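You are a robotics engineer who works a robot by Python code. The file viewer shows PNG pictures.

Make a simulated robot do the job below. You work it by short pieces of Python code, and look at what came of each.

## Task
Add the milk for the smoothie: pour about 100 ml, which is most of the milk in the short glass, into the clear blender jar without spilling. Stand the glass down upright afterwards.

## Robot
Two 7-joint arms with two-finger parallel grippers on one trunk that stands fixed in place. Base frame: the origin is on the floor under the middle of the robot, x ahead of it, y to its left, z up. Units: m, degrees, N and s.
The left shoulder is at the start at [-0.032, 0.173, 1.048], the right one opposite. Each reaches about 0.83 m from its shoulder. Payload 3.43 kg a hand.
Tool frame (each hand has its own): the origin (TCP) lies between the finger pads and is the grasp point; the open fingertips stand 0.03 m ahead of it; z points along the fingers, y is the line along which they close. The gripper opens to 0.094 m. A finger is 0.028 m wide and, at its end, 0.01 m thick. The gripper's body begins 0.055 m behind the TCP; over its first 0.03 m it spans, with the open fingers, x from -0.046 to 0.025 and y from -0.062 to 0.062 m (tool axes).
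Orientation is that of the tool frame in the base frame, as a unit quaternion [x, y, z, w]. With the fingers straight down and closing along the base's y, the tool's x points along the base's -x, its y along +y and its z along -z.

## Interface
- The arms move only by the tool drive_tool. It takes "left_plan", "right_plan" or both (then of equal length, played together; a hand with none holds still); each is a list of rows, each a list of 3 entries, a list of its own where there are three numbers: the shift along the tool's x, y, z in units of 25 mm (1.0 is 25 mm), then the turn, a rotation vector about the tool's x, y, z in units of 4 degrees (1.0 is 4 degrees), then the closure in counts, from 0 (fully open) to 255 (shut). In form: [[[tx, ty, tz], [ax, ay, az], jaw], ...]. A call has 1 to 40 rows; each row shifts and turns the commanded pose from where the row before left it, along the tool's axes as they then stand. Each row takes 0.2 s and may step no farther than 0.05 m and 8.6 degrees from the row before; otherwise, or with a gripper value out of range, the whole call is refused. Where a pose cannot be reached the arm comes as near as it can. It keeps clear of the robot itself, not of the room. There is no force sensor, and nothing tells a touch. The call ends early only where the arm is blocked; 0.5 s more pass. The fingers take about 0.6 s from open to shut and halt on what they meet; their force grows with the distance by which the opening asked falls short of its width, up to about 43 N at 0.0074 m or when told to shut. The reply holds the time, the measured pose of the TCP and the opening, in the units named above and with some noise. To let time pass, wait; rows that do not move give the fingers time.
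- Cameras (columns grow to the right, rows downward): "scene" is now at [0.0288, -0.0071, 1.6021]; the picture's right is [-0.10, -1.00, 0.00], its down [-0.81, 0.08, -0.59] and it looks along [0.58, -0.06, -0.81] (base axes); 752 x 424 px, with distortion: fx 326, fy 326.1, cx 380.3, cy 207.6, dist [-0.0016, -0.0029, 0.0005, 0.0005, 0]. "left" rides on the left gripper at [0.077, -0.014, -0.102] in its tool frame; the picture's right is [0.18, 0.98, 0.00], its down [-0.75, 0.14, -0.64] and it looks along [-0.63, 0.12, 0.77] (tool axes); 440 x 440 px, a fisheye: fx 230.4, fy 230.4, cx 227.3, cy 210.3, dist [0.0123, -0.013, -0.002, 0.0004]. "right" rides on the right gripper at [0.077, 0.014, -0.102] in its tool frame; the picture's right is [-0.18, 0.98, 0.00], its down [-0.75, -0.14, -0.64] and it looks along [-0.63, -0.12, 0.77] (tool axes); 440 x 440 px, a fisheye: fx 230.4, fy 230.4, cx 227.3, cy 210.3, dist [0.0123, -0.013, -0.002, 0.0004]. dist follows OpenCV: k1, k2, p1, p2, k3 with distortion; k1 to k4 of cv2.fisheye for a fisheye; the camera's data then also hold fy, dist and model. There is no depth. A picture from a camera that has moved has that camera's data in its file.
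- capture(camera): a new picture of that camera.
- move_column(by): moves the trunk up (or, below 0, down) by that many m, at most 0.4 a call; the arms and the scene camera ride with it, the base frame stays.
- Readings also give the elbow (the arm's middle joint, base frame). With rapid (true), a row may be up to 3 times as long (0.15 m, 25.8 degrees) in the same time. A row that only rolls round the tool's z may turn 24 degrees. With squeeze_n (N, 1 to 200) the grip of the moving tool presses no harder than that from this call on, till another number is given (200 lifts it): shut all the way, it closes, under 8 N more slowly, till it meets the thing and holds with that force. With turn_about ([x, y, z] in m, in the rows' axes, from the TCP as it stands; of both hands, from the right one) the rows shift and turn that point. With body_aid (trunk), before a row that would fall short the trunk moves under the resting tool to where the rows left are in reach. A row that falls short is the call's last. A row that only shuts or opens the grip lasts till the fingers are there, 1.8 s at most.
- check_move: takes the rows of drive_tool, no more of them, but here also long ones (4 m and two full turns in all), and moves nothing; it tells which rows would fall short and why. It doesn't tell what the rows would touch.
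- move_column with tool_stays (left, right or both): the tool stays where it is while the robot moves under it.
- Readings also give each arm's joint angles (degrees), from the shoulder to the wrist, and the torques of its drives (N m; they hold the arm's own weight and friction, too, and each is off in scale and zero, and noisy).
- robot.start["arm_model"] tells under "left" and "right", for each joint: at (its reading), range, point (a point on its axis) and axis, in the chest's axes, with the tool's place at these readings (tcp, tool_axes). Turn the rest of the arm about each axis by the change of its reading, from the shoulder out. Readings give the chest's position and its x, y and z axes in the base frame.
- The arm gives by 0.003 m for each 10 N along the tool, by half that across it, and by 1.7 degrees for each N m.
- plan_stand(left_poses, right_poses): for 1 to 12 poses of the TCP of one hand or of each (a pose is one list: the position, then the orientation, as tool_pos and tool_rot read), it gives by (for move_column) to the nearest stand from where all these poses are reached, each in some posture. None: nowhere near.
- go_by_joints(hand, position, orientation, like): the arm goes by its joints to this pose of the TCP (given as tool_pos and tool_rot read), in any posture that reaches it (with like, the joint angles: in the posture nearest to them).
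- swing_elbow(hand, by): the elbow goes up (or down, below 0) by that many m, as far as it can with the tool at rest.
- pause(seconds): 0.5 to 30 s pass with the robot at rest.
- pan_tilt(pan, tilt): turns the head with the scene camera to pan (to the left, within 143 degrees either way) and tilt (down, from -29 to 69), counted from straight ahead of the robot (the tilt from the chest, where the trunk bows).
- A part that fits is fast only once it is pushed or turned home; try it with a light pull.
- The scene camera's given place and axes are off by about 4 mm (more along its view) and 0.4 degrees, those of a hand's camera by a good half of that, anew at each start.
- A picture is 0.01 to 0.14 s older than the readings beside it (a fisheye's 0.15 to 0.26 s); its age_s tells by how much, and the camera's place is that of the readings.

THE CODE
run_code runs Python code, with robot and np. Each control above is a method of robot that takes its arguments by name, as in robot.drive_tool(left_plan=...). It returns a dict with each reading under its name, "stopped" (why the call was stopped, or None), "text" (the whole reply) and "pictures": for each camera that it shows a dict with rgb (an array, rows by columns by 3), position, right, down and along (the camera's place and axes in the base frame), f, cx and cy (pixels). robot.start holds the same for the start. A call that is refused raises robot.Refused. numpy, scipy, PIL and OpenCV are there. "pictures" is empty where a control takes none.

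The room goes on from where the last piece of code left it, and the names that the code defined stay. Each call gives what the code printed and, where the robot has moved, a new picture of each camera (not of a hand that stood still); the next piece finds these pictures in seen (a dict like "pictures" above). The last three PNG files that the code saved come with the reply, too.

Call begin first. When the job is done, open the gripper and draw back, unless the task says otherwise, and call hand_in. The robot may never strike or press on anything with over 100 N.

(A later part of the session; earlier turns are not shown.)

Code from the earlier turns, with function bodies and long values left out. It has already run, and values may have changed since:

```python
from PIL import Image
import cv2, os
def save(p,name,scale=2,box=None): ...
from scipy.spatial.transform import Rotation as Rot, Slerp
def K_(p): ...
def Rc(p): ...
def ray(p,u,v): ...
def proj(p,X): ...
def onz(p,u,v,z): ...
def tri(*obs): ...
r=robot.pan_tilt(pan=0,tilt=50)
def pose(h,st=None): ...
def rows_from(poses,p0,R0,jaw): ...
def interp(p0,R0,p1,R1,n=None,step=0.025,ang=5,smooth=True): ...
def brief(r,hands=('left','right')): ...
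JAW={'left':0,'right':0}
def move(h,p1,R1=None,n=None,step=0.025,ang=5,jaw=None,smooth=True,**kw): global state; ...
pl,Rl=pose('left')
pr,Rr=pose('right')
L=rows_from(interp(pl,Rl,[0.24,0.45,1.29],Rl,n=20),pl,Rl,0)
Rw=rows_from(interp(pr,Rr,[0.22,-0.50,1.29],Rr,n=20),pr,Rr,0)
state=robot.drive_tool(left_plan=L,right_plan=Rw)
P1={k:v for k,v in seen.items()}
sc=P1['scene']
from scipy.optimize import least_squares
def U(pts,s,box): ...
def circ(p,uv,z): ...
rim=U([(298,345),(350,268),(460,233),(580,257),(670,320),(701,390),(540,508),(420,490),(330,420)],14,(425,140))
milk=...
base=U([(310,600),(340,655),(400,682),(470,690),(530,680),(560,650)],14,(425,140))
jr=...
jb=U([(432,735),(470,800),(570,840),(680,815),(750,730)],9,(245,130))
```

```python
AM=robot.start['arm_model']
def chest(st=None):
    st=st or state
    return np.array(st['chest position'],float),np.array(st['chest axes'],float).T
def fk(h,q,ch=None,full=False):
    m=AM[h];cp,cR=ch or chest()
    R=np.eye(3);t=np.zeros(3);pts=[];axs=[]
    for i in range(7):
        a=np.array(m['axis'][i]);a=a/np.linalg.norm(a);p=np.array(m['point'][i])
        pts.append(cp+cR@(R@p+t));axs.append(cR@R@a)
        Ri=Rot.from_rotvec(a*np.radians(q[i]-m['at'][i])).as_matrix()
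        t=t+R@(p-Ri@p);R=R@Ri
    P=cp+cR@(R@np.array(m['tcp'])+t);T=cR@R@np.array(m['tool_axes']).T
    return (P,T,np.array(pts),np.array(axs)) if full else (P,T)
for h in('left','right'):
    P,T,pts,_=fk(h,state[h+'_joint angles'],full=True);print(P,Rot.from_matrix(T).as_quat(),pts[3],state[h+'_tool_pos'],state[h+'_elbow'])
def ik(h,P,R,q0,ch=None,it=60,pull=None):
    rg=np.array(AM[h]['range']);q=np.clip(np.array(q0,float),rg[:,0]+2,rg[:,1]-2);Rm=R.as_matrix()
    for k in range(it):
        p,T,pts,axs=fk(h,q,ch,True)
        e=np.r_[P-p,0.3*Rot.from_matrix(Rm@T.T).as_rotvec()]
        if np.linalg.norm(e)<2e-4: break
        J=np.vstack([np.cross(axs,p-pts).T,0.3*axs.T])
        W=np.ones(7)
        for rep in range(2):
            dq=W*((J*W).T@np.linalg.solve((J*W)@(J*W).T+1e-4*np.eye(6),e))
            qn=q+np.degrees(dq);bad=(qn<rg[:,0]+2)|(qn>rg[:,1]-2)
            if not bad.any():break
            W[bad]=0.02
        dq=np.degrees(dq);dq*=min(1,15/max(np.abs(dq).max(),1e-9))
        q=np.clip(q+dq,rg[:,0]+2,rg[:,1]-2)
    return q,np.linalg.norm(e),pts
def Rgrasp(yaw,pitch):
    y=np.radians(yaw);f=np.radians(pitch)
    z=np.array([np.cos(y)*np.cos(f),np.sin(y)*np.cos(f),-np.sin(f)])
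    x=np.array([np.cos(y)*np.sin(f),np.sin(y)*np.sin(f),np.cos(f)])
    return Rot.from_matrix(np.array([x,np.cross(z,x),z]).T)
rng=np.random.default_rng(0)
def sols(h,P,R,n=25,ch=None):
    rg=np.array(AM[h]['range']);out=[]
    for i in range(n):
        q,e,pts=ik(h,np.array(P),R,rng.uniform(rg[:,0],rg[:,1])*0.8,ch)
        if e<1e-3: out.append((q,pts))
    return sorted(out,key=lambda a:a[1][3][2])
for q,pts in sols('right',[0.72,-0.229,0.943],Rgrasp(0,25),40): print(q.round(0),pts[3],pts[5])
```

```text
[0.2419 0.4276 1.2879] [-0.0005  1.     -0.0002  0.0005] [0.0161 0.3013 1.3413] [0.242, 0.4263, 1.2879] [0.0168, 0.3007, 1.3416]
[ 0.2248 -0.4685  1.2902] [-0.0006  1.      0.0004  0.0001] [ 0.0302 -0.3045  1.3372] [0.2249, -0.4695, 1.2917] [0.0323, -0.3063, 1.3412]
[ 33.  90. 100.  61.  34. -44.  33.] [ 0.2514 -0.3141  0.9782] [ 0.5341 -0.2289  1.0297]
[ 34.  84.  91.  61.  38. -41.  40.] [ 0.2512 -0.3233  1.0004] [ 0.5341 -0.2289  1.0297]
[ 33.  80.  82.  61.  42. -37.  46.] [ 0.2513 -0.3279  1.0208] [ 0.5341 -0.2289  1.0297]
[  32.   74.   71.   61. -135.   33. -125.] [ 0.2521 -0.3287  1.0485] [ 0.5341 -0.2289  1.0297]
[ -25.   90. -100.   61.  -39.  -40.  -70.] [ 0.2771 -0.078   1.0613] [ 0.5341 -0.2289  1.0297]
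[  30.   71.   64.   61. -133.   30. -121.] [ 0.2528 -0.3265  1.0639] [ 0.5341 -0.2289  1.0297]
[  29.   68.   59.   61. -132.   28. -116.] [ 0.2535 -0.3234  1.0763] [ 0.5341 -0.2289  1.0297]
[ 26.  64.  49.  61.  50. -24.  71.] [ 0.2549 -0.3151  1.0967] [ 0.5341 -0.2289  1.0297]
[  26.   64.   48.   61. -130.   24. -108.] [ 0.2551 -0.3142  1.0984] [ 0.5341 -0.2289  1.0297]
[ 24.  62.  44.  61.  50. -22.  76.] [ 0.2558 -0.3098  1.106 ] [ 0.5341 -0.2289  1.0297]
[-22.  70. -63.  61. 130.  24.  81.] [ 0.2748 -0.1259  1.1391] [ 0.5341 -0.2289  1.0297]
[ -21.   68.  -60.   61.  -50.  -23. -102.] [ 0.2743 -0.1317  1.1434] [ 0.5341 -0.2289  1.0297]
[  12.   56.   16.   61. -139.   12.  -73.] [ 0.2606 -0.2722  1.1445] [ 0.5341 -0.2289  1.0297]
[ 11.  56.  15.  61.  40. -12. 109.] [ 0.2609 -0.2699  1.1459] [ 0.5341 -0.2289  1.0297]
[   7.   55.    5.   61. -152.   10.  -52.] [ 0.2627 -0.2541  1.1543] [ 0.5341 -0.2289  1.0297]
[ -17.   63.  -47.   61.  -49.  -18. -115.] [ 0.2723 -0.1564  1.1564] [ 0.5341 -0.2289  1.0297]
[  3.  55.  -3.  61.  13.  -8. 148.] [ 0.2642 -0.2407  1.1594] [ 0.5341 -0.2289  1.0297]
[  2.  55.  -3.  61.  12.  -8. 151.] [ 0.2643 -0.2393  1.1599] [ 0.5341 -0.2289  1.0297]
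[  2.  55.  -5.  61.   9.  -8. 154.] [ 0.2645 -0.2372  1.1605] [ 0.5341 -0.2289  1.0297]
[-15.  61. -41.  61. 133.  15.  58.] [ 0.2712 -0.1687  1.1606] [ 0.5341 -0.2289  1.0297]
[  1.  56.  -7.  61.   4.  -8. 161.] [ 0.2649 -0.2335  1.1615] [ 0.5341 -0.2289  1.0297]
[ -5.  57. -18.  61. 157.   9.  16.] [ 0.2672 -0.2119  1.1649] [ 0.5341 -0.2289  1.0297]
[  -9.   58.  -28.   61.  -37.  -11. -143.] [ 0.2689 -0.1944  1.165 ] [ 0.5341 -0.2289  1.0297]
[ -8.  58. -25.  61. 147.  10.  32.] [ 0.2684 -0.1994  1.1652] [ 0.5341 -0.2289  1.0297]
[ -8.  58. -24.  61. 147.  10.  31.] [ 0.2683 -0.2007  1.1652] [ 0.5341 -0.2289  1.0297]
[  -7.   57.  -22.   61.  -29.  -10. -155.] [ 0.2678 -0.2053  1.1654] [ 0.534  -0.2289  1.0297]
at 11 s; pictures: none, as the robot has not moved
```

```python
def tiltR(dyaw,th):
    d=np.array([np.cos(np.radians(dyaw)),np.sin(np.radians(dyaw)),0]);ax=np.cross([0,0,1],d)
    return Rot.from_rotvec(ax*np.radians(th)),d
def pour_pose(lip,yaw,pitch,dyaw,th,h=0.028,r=0.039):
    T,d=tiltR(dyaw,th)
    return np.array(lip)-T.apply(d*r+np.array([0,0,h])),T*Rgrasp(yaw,pitch)
rg=np.array(AM['right']['range'])
for pitch in (20,30):
  for yaw in (15,30,45):
    for psi in (60,90):
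        q=np.array([33,80,82,61,42,-37,46.]);q,e,pts=ik('right',np.array([0.72,-0.229,0.943]),Rgrasp(10,pitch),q)
        log=[]
        P,R=pour_pose([0.60,0.172,1.14],yaw,pitch,yaw+psi,0)
        path=interp(np.array([0.72,-0.229,0.943]),Rgrasp(10,pitch),[0.68,-0.2,1.15],Rgrasp(10,pitch),n=8)+interp(np.array([0.68,-0.2,1.15]),Rgrasp(10,pitch),P,R,n=10)+[pour_pose([0.60,0.172,1.14],yaw,pitch,yaw+psi,t) for t in range(0,91,10)]
        for P,R in path:
            q,e,pts=ik('right',P,R,q);log.append((q,e,pts[3]))
        print(pitch,yaw,psi,'err %.4f'%max(l[1] for l in log),'min|q6| %.0f'%min(abs(l[0][5]) for l in log),log[0][0].round(),log[18][0].round(),log[-1][0].round(),log[-1][2])
```

```text
20 15 60 err 0.0501 min|q6| 24 [ 37.  78.  80.  62.  53. -24.  34.] [  1.  69.  76.  79.  40. -63.  69.] [-41.  79.  73.  13.  29. -91. -30.] [0.1966 0.0291 1.1551]
20 15 90 err 0.0001 min|q6| 24 [ 37.  78.  80.  62.  53. -24.  34.] [ -0.  70.  75.  73.  41. -60.  65.] [-21.  63.  45.  63.  33. -70.   5.] [ 0.2506 -0.0952  1.1846]
20 30 60 err 0.0197 min|q6| 24 [ 37.  78.  80.  62.  53. -24.  34.] [  7.  69.  80.  77.  51. -47.  51.] [-39.  75.  58.  17.  50. -81. -36.] [0.2071 0.0116 1.1635]
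20 30 90 err 0.0001 min|q6| 24 [ 37.  78.  80.  62.  53. -24.  34.] [  4.  71.  79.  70.  53. -45.  47.] [-12.  59.  50.  72.  28. -55.   7.] [ 0.2577 -0.1446  1.189 ]
20 45 60 err 0.0001 min|q6| 24 [ 37.  78.  80.  62.  53. -24.  34.] [  9.  72.  84.  69.  76. -36.  18.] [-32.  68.  53.  30.  63. -72. -41.] [ 0.227  -0.032   1.1806]
20 45 90 err 0.0002 min|q6| 24 [ 37.  78.  80.  62.  53. -24.  34.] [  5.  74.  84.  61.  80. -36.  11.] [ -1.  62.  62.  73.  23. -38.  -1.] [ 0.2701 -0.185   1.1631]
30 15 60 err 0.0750 min|q6| 34 [ 32.  76.  80.  55.  71. -34.  19.] [ -4.  65.  73.  70.  57. -64.  60.] [-46.  76.  14.  13.  82. -92. -25.] [0.1951 0.0343 1.1483]
30 15 90 err 0.0001 min|q6| 34 [ 32.  76.  80.  55.  71. -34.  19.] [ -6.  67.  72.  64.  58. -62.  56.] [-29.  67.  39.  50.  37. -76.   3.] [ 0.2395 -0.0489  1.1725]
30 30 60 err 0.0432 min|q6| 34 [ 32.  76.  80.  55.  71. -34.  19.] [  2.  67.  78.  69.  67. -53.  40.] [-39.  73.  44.  23.  57. -87. -30.] [0.2098 0.0071 1.1649]
30 30 90 err 0.0001 min|q6| 34 [ 32.  76.  80.  55.  71. -34.  19.] [ -1.  69.  78.  61.  69. -51.  34.] [-19.  61.  45.  65.  32. -64.   6.] [ 0.2524 -0.1077  1.1874]
30 45 60 err 0.0129 min|q6| 34 [ 32.  76.  80.  55.  71. -34.  19.] [  3.  71.  85.  60.  84. -49.   9.] [-37.  73.  54.  21.  53. -77. -41.] [0.2141 0.0012 1.165 ]
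30 45 90 err 0.0002 min|q6| 34 [ 32.  76.  80.  55.  71. -34.  19.] [ -2.  73.  86.  50.  86. -49.   2.] [ -8.  61.  55.  71.  25. -49.   3.] [ 0.2646 -0.1561  1.1759]
at 11 s; pictures: none, as the robot has not moved
```

```python
Pv=np.array([0.52,-0.27,1.17]);Rv=Rgrasp(10,25)
q,e,pts=ik('right',Pv,Rv,[37,70,70,90,55,-50,34]);print(q,e,pts[3])
state=robot.go_by_joints(hand='right',position=Pv.tolist(),orientation=Rv.as_quat().tolist(),like=q.tolist());brief(state)
```

```text
[ 71.7098  46.4916 107.0343 102.4522  82.5402 -44.11    37.4032] 2.015087650017904e-06 [ 0.0837 -0.4443  1.1824]
t 15.5 stopped: None
left [0.2418, 0.4265, 1.2879] [0.0, 1.0, 0.0, 0.0] w 0.0941 q [-36.2, -2.8, -50.1, 55.3, -22.1, 114.2, -26.4] elb [0.0168, 0.3007, 1.3416]
right [0.52, -0.2704, 1.1705] [0.84, 0.074, 0.536, -0.044] w 0.0941 q [72.5, 44.6, 105.8, 102.7, 83.2, -42.1, 38.2] elb [0.0791, -0.4441, 1.193]
chest [-0.0629, 0.0, 1.0497] [-0.321, 0.014]
at 16 s; pictures: scene, right
```

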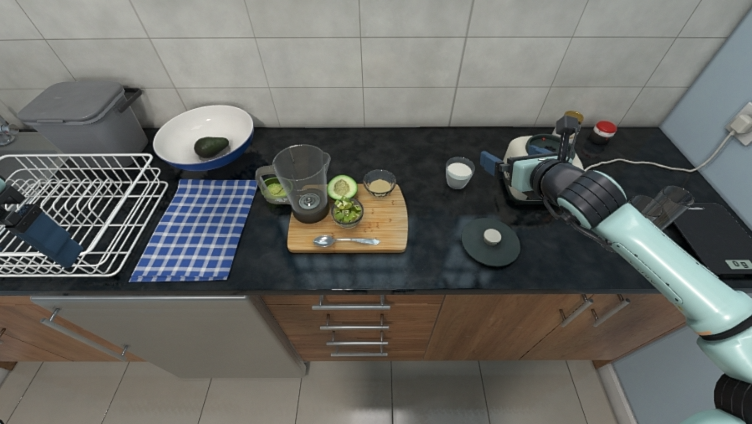

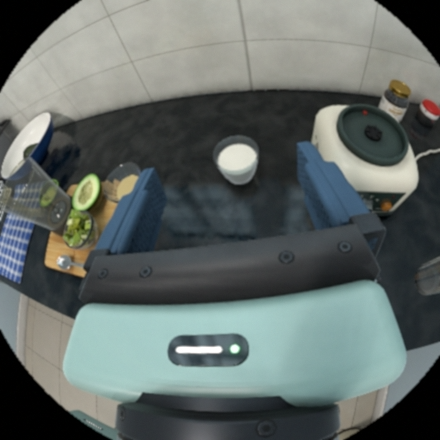

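```python
V=[]
def cap(c):
    return robot.capture(camera=c)['pictures'][c]
V.append(cap('right'))
move('right',[0.66,-0.24,1.06],Rgrasp(10,25),step=0.02)
robot.pause(seconds=0.5)
V.append(cap('right'))
move('right',[0.635,-0.245,0.975],Rgrasp(10,20),step=0.015)
state=robot.pause(seconds=0.5)
V.append(cap('right'))
save(V[0],'a.png',10,(195,115,285,205))
save(V[1],'b.png',7,(160,100,310,250))
save(V[2],'c.png',7,(160,50,310,200))
```

```text
t 18.6 stopped: None
right [0.6585, -0.2396, 1.0602] [0.84, 0.072, 0.536, -0.047] w 0.0941 q [44.1, 59.9, 81.5, 78.0, 68.8, -35.1, 36.2] elb [0.2012, -0.3861, 1.1151]
chest [-0.0626, 0.0, 1.0498] [-0.321, 0.014]
t 21.3 stopped: None
right [0.6348, -0.243, 0.9746] [0.818, 0.071, 0.569, -0.052] w 0.0941 q [53.0, 71.7, 83.1, 89.6, 41.6, -31.6, 51.9] elb [0.1829, -0.4185, 1.0421]
chest [-0.0626, 0.0, 1.0498] [-0.321, 0.014]
at 22 s; pictures: scene, right, a.png, b.png, c.png
```

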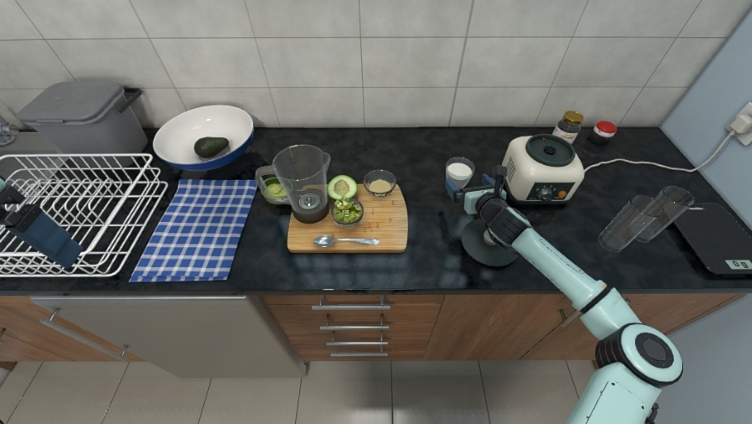

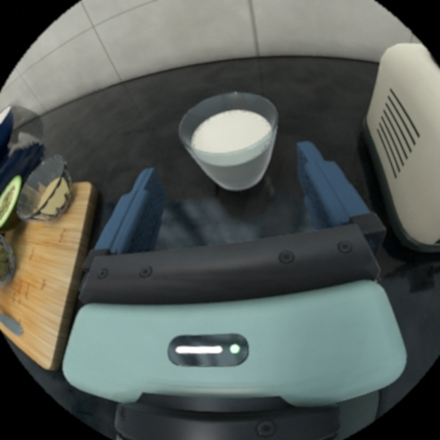

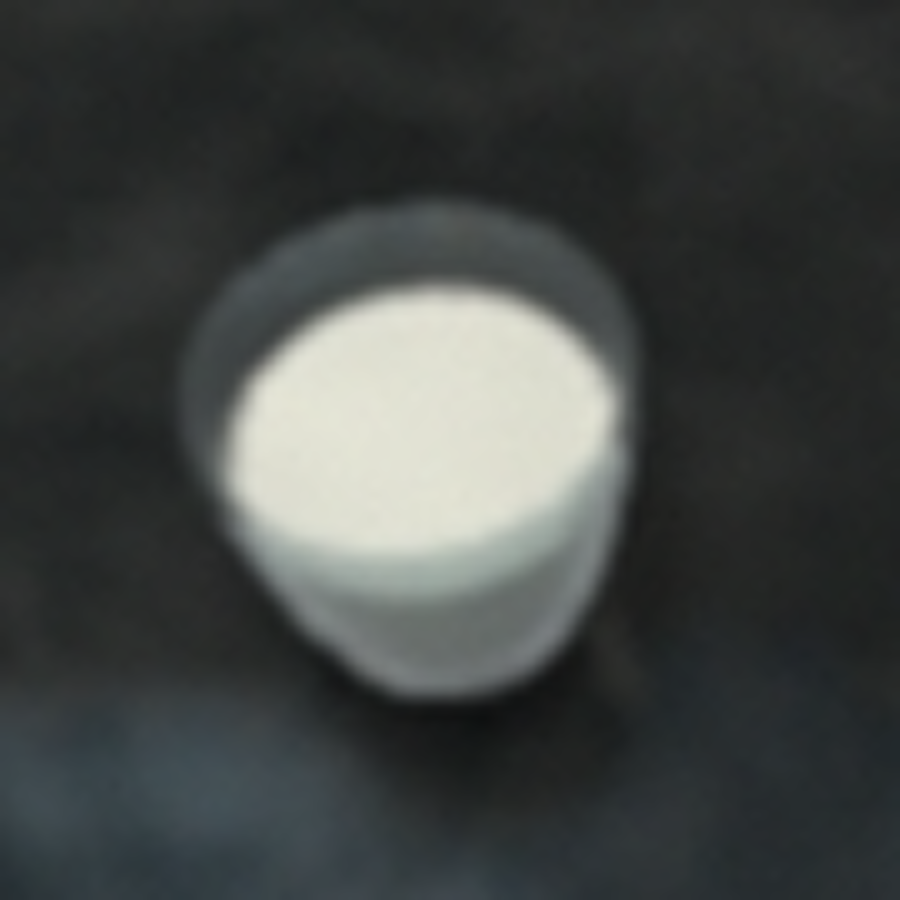

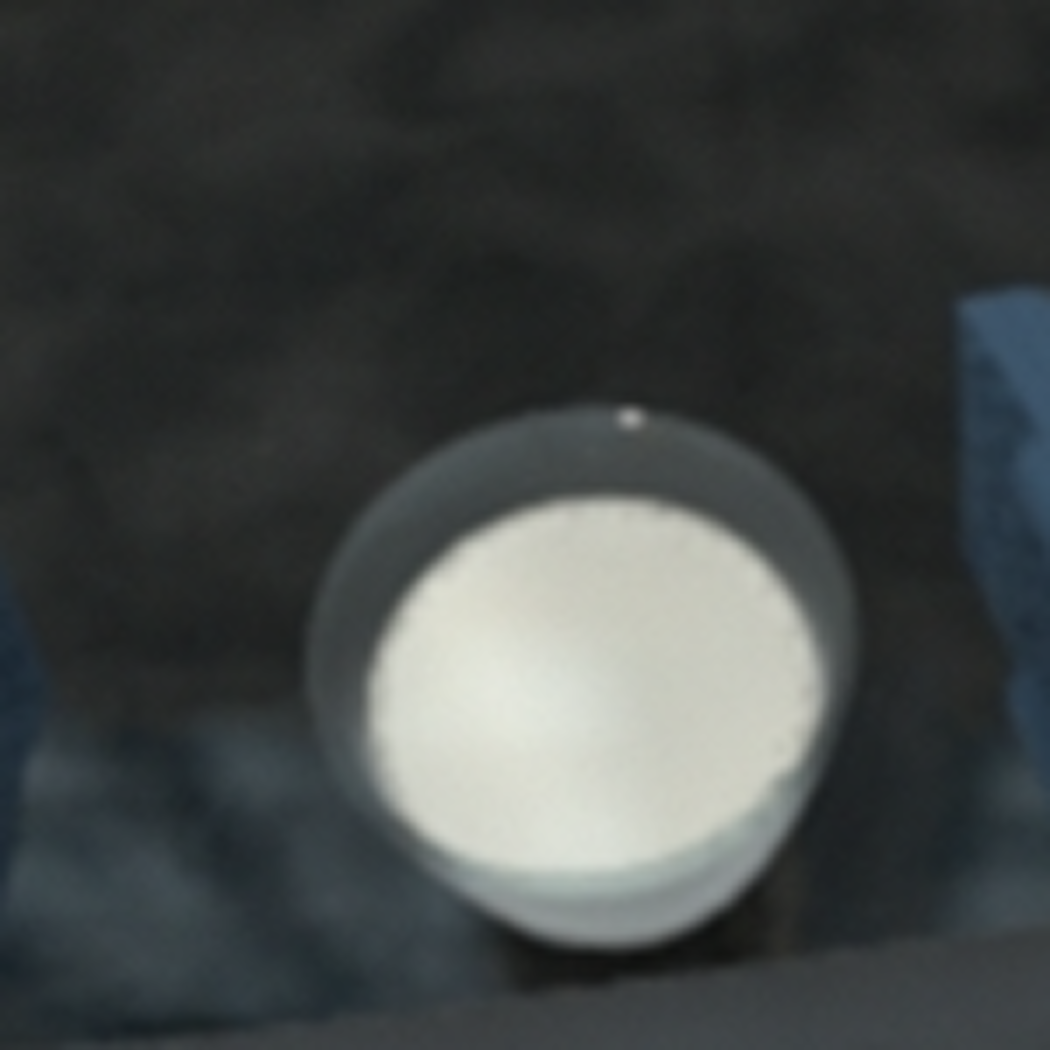

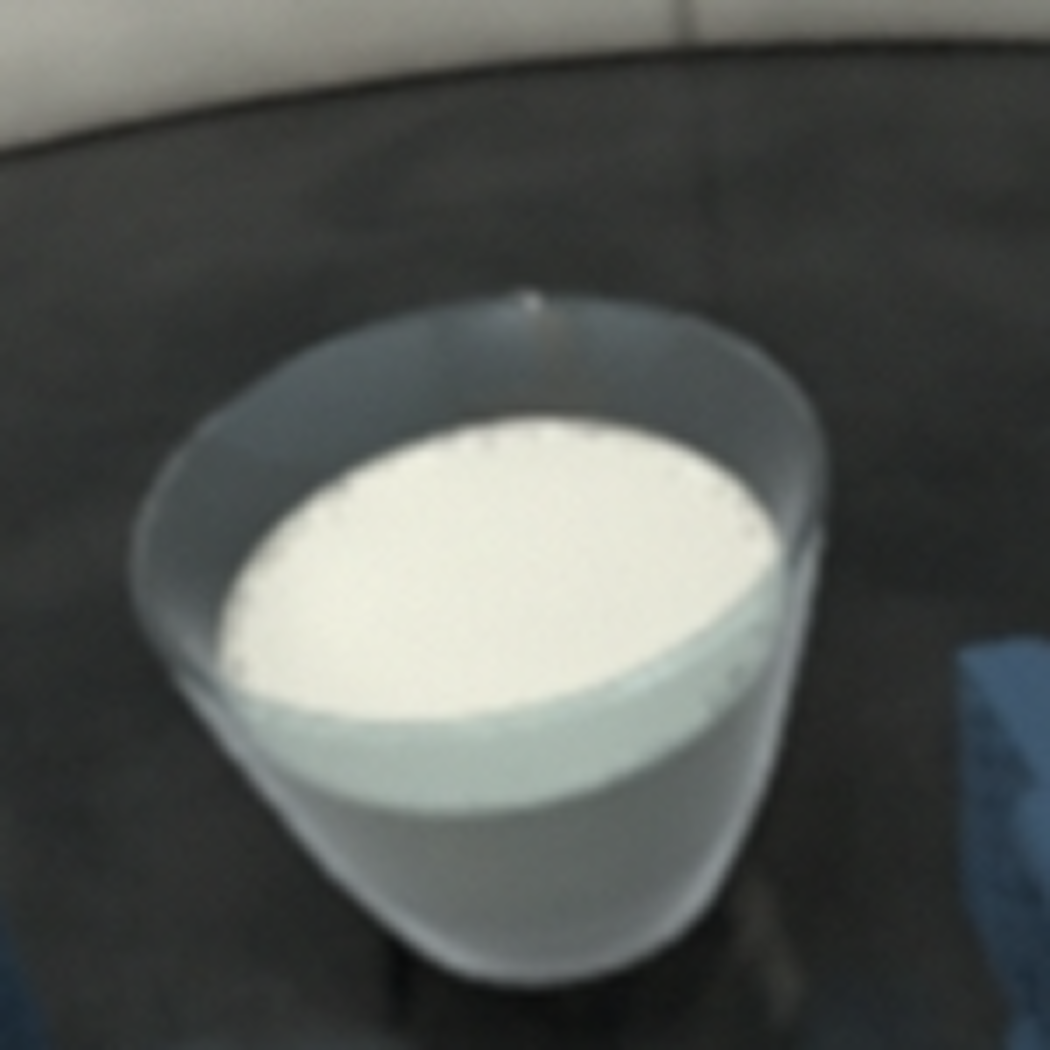

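```python
from scipy.ndimage import map_coordinates,gaussian_filter
rimo=[(V[0],U([(180,390),(230,280),(330,215),(430,198),(540,222),(620,295),(640,360),(530,500),(400,550),(290,535)],10,(195,115))),
(V[1],U([(305,660),(345,530),(450,440),(590,402),(720,430),(820,520),(857,630),(720,832),(570,872),(470,860)],7,(160,100))),
(V[2],U([(130,570),(190,440),(350,338),(560,293),(720,325),(810,410),(828,480),(700,630),(560,700),(400,720),(280,706)],7,(160,50)))]
milko=[(V[0],U([(228,450),(270,355),(350,298),(450,282),(550,315),(612,390),(530,560),(410,600),(330,585)],10,(195,115))),
(V[1],U([(366,710),(400,610),(490,527),(610,494),(730,530),(800,610),(825,690),(700,870),(590,897)],7,(160,100))),
(V[2],U([(218,650),(270,540),(400,450),(550,417),(680,445),(765,515),(690,740),(570,797),(450,815),(340,800)],7,(160,50)))]
def fitcirc(obs,x0):
    def f(a):
        return np.concatenate([[np.linalg.norm(onz(p,u,v,a[2])[:2]-a[:2])-a[3] for u,v in uv] for p,uv in obs])
    o=least_squares(f,x0);return o.x,np.abs(o.fun).max(),o.fun.std()
print('rim',fitcirc(rimo,[.724,-.229,.97,.04]))
print('milk',fitcirc(milko,[.724,-.229,.95,.035]))
print('rim+scene',fitcirc(rimo+[(sc,rim)],[.724,-.229,.97,.04]))
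def draw(p,curves,name,s,box,cols=((255,0,0),(0,255,0),(0,160,255),(255,255,0),(255,0,255)),gamma=1):
    im=p['rgb'][box[1]:box[3],box[0]:box[2]]
    im=(255*(im/255.)**gamma).astype(np.uint8)
    im=cv2.resize(np.ascontiguousarray(im),None,fx=s,fy=s,interpolation=cv2.INTER_CUBIC)
    for i,c in enumerate(curves):
        uv=(proj(p,c)-box[:2]+0.5)*s-0.5
        for u,v in uv:
            if abs(u)<1e4 and abs(v)<1e4: cv2.circle(im,(int(round(u)),int(round(v))),1,cols[i%len(cols)],-1)
    if name: Image.fromarray(im).save(name)
    return im
def C(x,y,z,r,n=90):
    t=np.linspace(0,2*np.pi,n,endpoint=False);return np.stack([x+r*np.cos(t),y+r*np.sin(t),z+0*t],1)
a=fitcirc(rimo,[.724,-.229,.97,.04])[0];m=fitcirc(milko,[.724,-.229,.95,.035])[0]
draw(V[2],[C(*a),C(*m),C(a[0],a[1],0.90,0.025)],'a.png',8,(165,80,295,205),gamma=0.7)
```

```text
rim (array([ 0.7222, -0.2312,  0.965 ,  0.0411]), np.float64(0.0034803193026593515), np.float64(0.0011573350292559683))
milk (array([ 0.7201, -0.2318,  0.9473,  0.0364]), np.float64(0.002058901983579768), np.float64(0.0008590862987116519))
rim+scene (array([ 0.7225, -0.2313,  0.966 ,  0.041 ]), np.float64(0.005773264936278631), np.float64(0.002109810180038981))
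at 22 s; pictures: a.png
```

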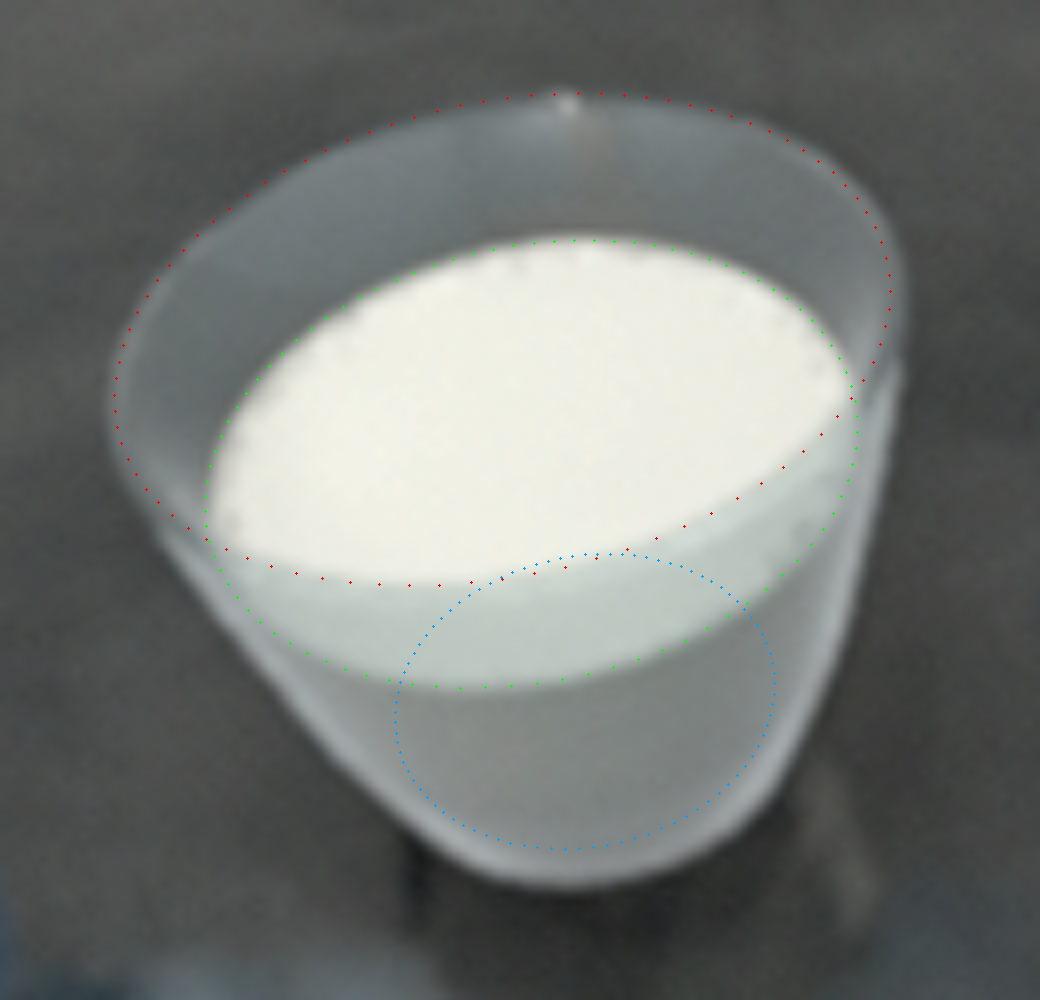

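```python
p=cap('right');P,R=pose('right')
print('cam in tool',R.inv().apply(p['position']-P), R.inv().apply(p['along']))
def T2B(pts,h='right'):
    P,R=pose(h);return P+R.apply(np.array(pts,float))
def seg(a,b,n=20): return np.linspace(a,b,n)
cur=[]
for sy in (1,-1):
    cur.append(T2B(np.vstack([seg([0.014,sy*0.047,0.03],[-0.014,sy*0.047,0.03]),seg([0.014,sy*0.047,0.03],[0.014,sy*0.047,-0.03]),seg([-0.014,sy*0.047,0.03],[-0.014,sy*0.047,-0.03]),seg([0.014,sy*0.047,0.03],[0.014,sy*0.057,0.03],6)])))
cur.append(T2B(np.vstack([seg([0.025,-0.062,-0.055],[0.025,0.062,-0.055],50)])))
draw(p,cur,'a.png',5,(70,120,400,320),gamma=0.6)
```

```text
cam in tool [ 0.0778  0.0154 -0.1025] [-0.6327 -0.1177  0.7654]
at 22 s; pictures: a.png
```

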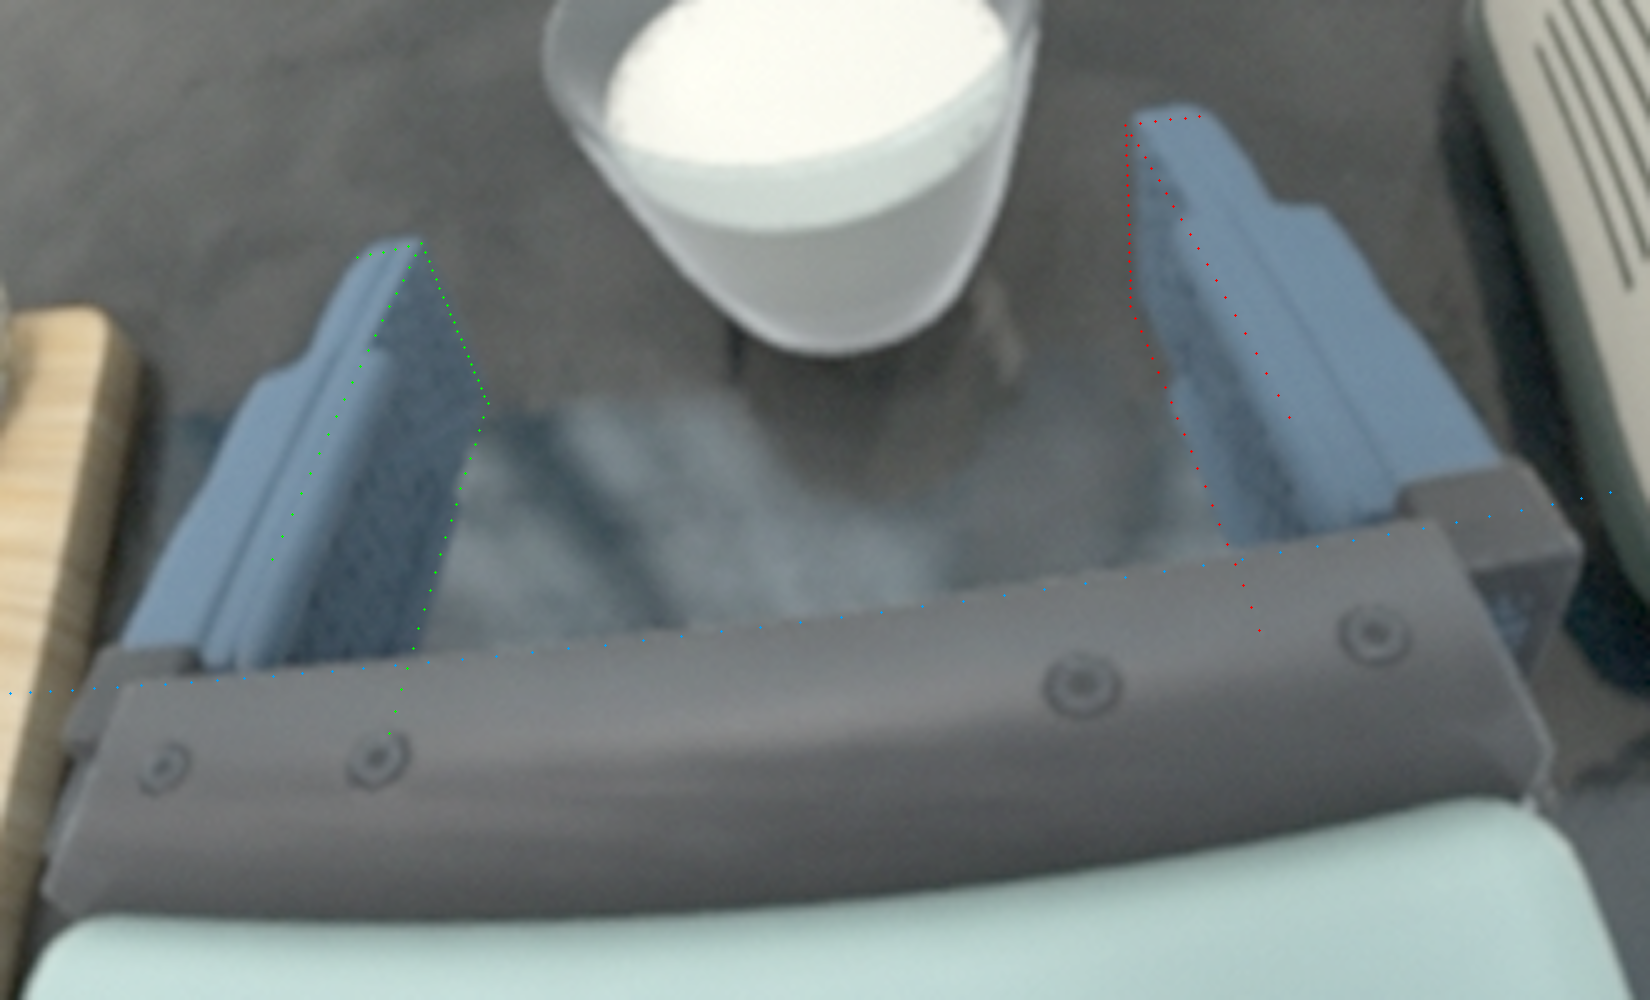

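```python
baseo=[(V[0],U([(380,688),(440,702),(510,688)],10,(195,115))),(V[1],U([(530,935),(610,952),(690,930)],7,(160,100))),(V[2],U([(450,968),(530,988),(620,970),(690,925)],7,(160,50)))]
cx,cy=0.7212,-0.2315
o=least_squares(lambda a:np.concatenate([[np.linalg.norm(onz(p,u,v,a[0])[:2]-[cx,cy])-a[1] for u,v in uv] for p,uv in baseo]),[0.9,0.03]);print(o.x,o.fun)
ap=np.array([np.cos(np.radians(10)),np.sin(np.radians(10)),0])
Rg=Rgrasp(10,25)
G=np.array([cx,cy,0.937])-0.004*ap
move('right',G-0.055*ap+[0,0,0.006],Rg,step=0.01)
state=robot.pause(seconds=0.5)
p=cap('right');V.append(p)
draw(p,[C(cx,cy,0.965,0.0413),C(cx,cy,0.9473,0.0364),C(cx,cy,o.x[0],o.x[1])],'a.png',5,(110,40,370,260),gamma=0.7)
```

```text
[0.9036 0.0319] [-0.0006  0.0004  0.0003  0.0006  0.0004 -0.0004 -0.0012  0.0005  0.0005 -0.0004]
t 23.5 stopped: None
right [0.6646, -0.2433, 0.9428] [0.839, 0.075, 0.537, -0.048] w 0.0941 q [46.3, 71.1, 76.2, 78.8, 50.9, -28.1, 45.4] elb [0.2062, -0.3927, 1.0475]
chest [-0.0626, 0.0, 1.0498] [-0.321, 0.014]
at 24 s; pictures: scene, right, a.png
```

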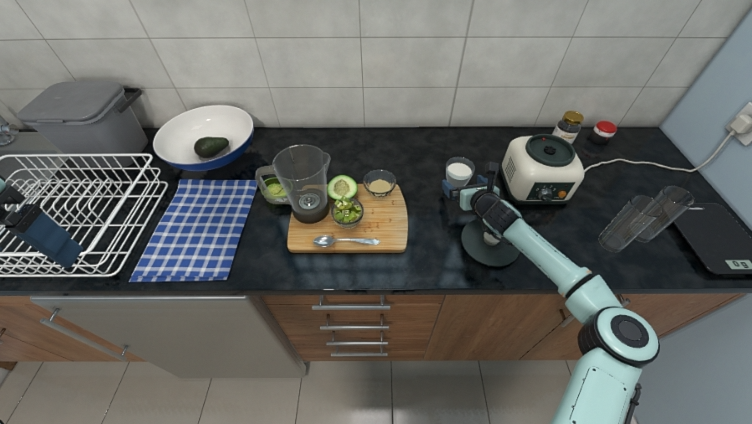

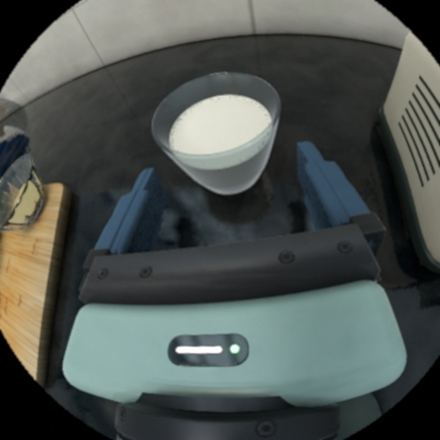

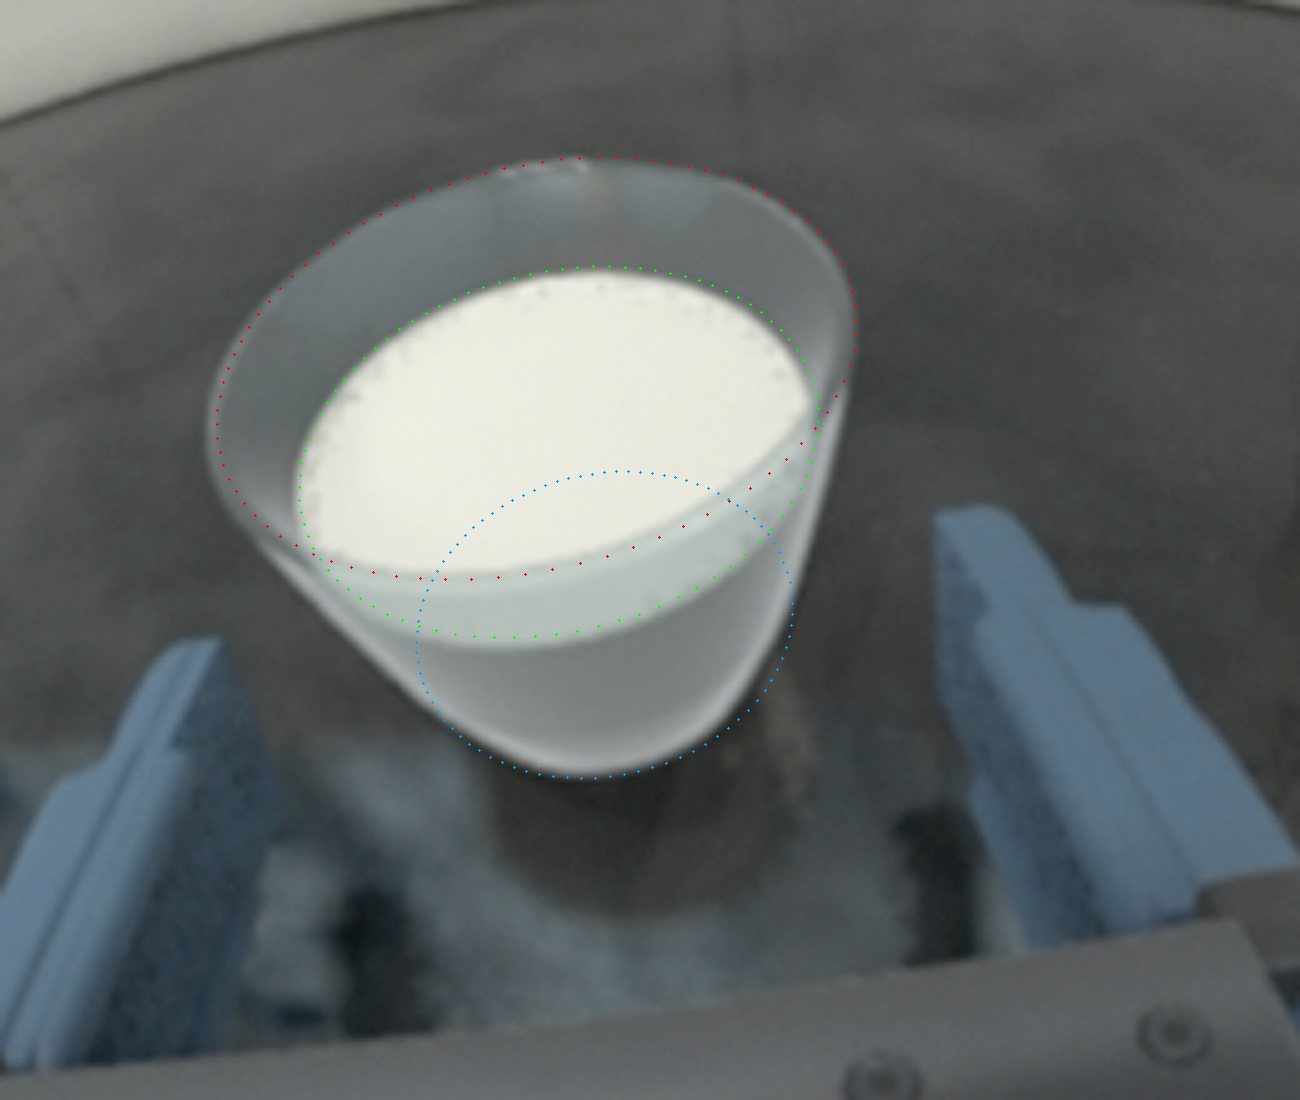

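```python
G=np.array([0.7205,-0.2308,0.937])-0.004*ap
move('right',G,Rg,step=0.008)
state=robot.pause(seconds=0.5);print(G,pose('right')[0])
p=cap('right');V.append(p)
draw(p,[C(cx,cy,0.965,0.0413),C(cx,cy,0.9473,0.0364),C(cx,cy,0.902,0.03)],'a.png',4,(70,60,400,320),gamma=0.7)
```

```text
t 26.8 stopped: None
right [0.7171, -0.2316, 0.9368] [0.841, 0.075, 0.534, -0.048] w 0.0941 q [34.5, 73.6, 71.1, 59.4, 65.8, -23.3, 30.4] elb [0.2455, -0.3405, 1.0462]
chest [-0.0622, 0.0, 1.0503] [-0.321, 0.014]
[ 0.7166 -0.2315  0.937 ] [ 0.7171 -0.2317  0.937 ]
at 27 s; pictures: scene, right, a.png
```

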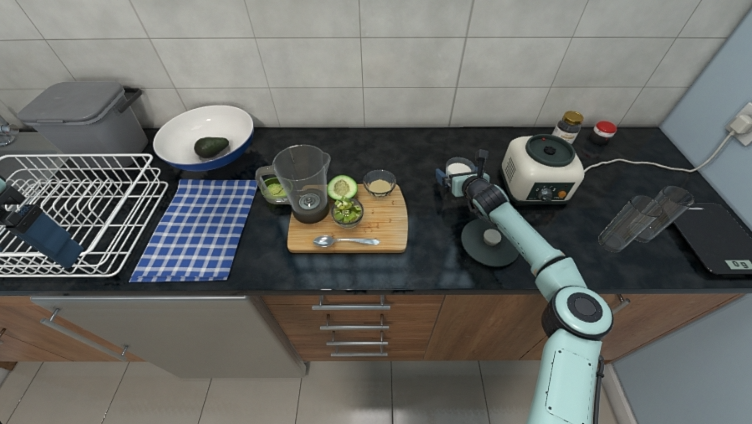

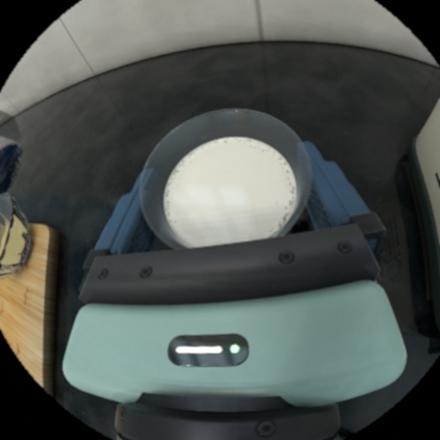

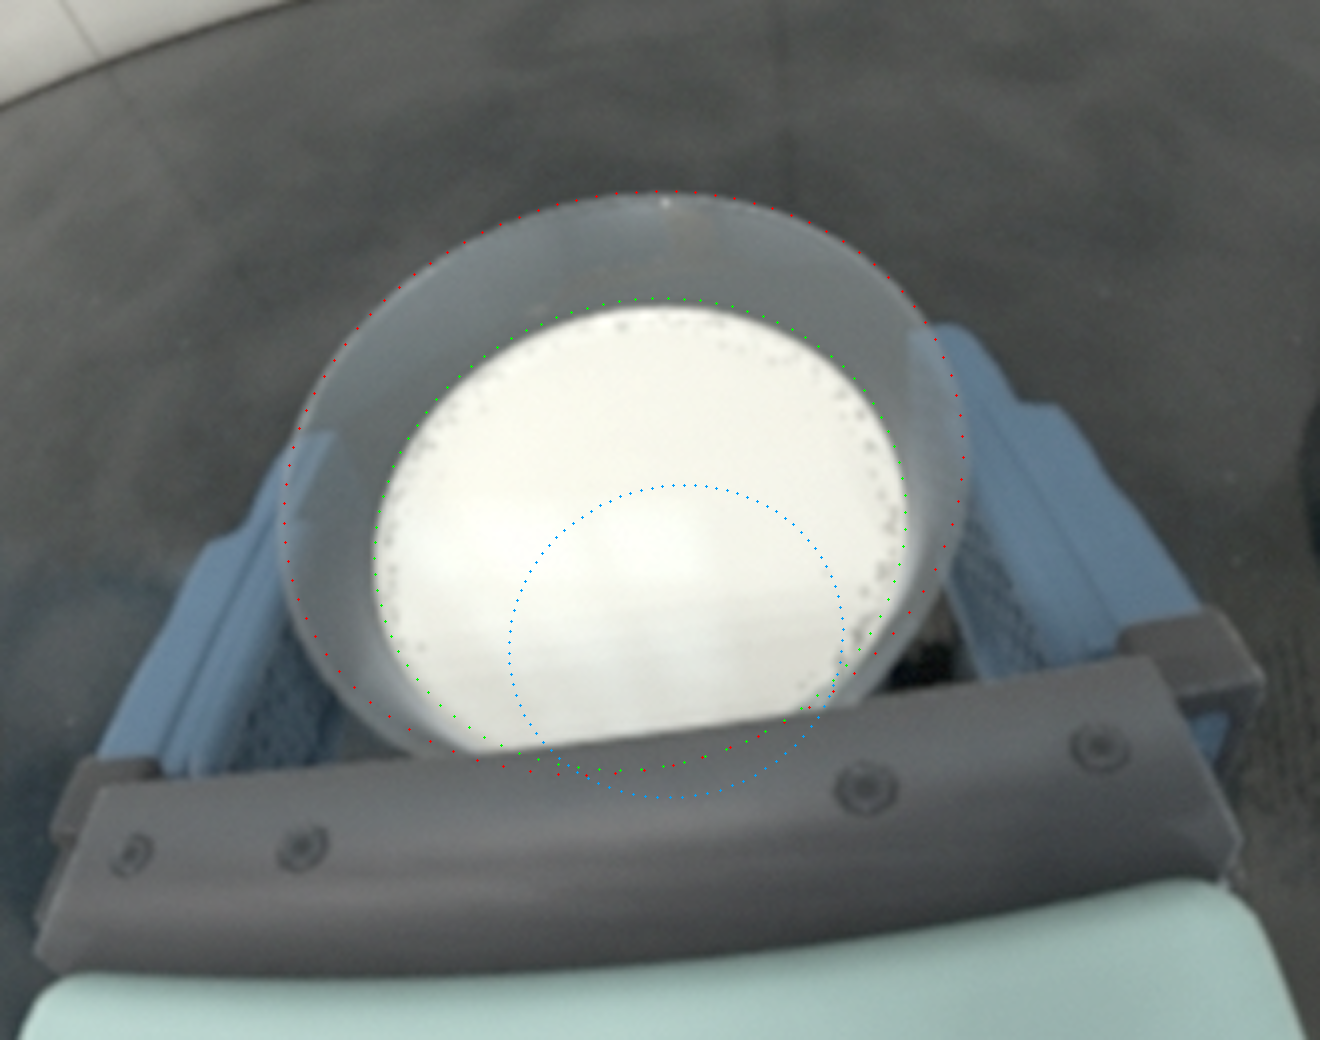

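```python
z0=[[0,0,0],[0,0,0]]
rows=[z0+[j] for j in (12,20,28,34,40,46,52,58,66,80,100,100,100)]
state=robot.drive_tool(right_plan=rows,squeeze_n=25);brief(state,('right',))
JAW['right']=255
state=robot.drive_tool(right_plan=[z0+[255]]*3,squeeze_n=25);brief(state,('right',))
state=robot.pause(seconds=0.5)
Pg,Rg_m=pose('right')
p=cap('right');V.append(p)
draw(p,[C(cx,cy,0.965,0.0413),C(cx,cy,0.9473,0.0364)],'a.png',4,(70,60,400,320),gamma=0.7)
print(state['text'])
```

```text
t 30.0 stopped: None
right [0.7171, -0.2316, 0.9373] [0.841, 0.074, 0.534, -0.047] w 0.0795 q [34.5, 73.5, 71.1, 59.4, 65.5, -23.4, 30.7] elb [0.2441, -0.3391, 1.0469]
chest [-0.0622, -0.0001, 1.0503] [-0.321, 0.014]
t 30.8 stopped: None
right [0.7171, -0.2315, 0.9373] [0.841, 0.074, 0.534, -0.047] w 0.0795 q [34.5, 73.5, 71.1, 59.4, 65.5, -23.4, 30.7] elb [0.2441, -0.3391, 1.0469]
chest [-0.0622, -0.0001, 1.0503] [-0.321, 0.014]
time: 31.3
left_tool_pos: [0.242, 0.4264, 1.288]
left_tool_rot: [0.0, 1.0, 0.0, 0.0]
left_gripper_width: 0.0941
left_joint angles: [-36.3, -3.0, -49.9, 55.7, -22.3, 114.0, -26.2]
left_joint torques: [-2.05, -0.66, 1.59, -5.0, 0.0, -0.02, -0.01]
left_elbow: [0.0155, 0.3049, 1.3404]
right_tool_pos: [0.7171, -0.2315, 0.9373]
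right_tool_rot: [0.841, 0.074, 0.534, -0.047]
right_gripper_width: 0.0795
right_joint angles: [34.5, 73.5, 71.1, 59.4, 65.5, -23.4, 30.7]
right_joint torques: [-6.56, -19.02, 7.35, 0.22, -0.21, 1.02, 0.06]
right_elbow: [0.2441, -0.3391, 1.0469]
trunk travel left (down, up): [-0.321, 0.014]
chest position: [-0.0622, -0.0001, 1.0503]
chest axes: [[0.9957, 0.0, -0.0925], [0.0, 1.0, 0.0001], [0.0925, -0.0001, 0.9957]]
head pan, tilt: [0.0, 50.0]
at 31 s; pictures: scene, right, a.png
```

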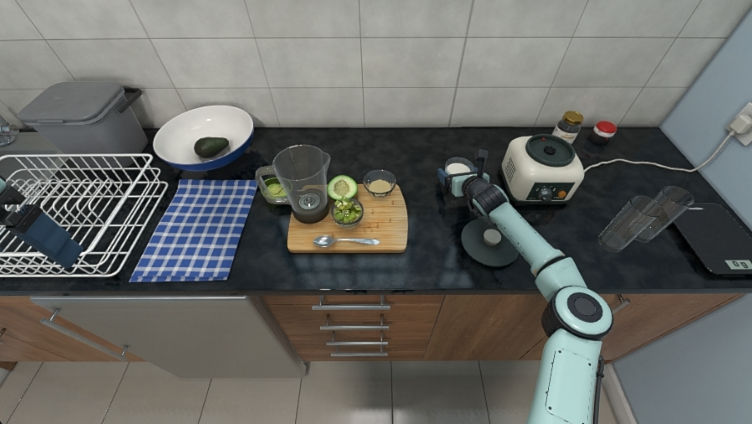

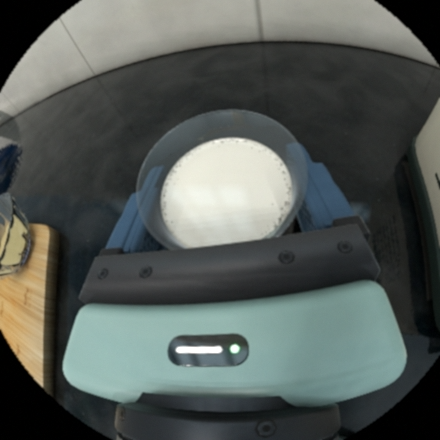

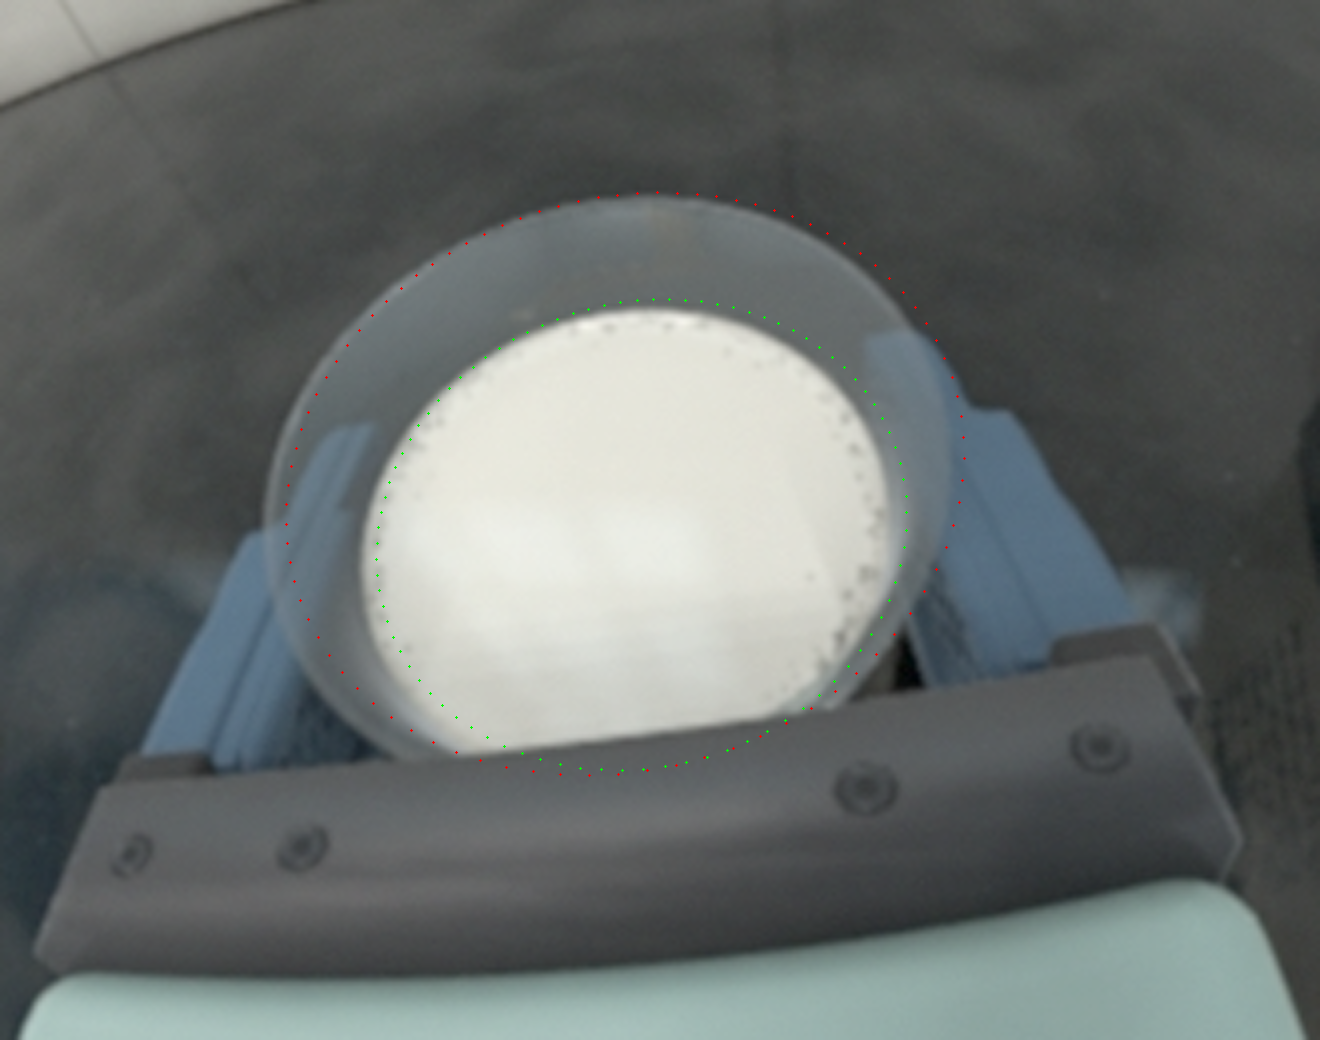

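```python
Vg=V[-1]
move('right',Pg+[0,0,0.03],Rg,n=8)
state=robot.pause(seconds=1.0)
p=cap('right');V.append(p)
P,R=pose('right')
def carry(pts,P,R): return P+R.apply(Rg_m.inv().apply(pts-Pg))
cx2,cy2=0.7203,-0.2297
draw(p,[carry(C(cx2,cy2,0.965,0.0415),P,R),carry(C(cx2,cy2,0.9473,0.0364),P,R)],'a.png',4,(70,60,400,320),gamma=0.7)
print(state['right_joint torques'])
```

```text
t 33.3 stopped: None
right [0.7168, -0.2311, 0.9663] [0.839, 0.076, 0.536, -0.047] w 0.0795 q [34.2, 70.7, 71.6, 60.2, 68.4, -24.9, 29.6] elb [0.2427, -0.3429, 1.0651]
chest [-0.062, -0.0001, 1.0503] [-0.321, 0.014]
[-6.52, -21.03, 8.52, -0.69, -0.34, 1.31, -0.01]
at 34 s; pictures: scene, right, a.png
```

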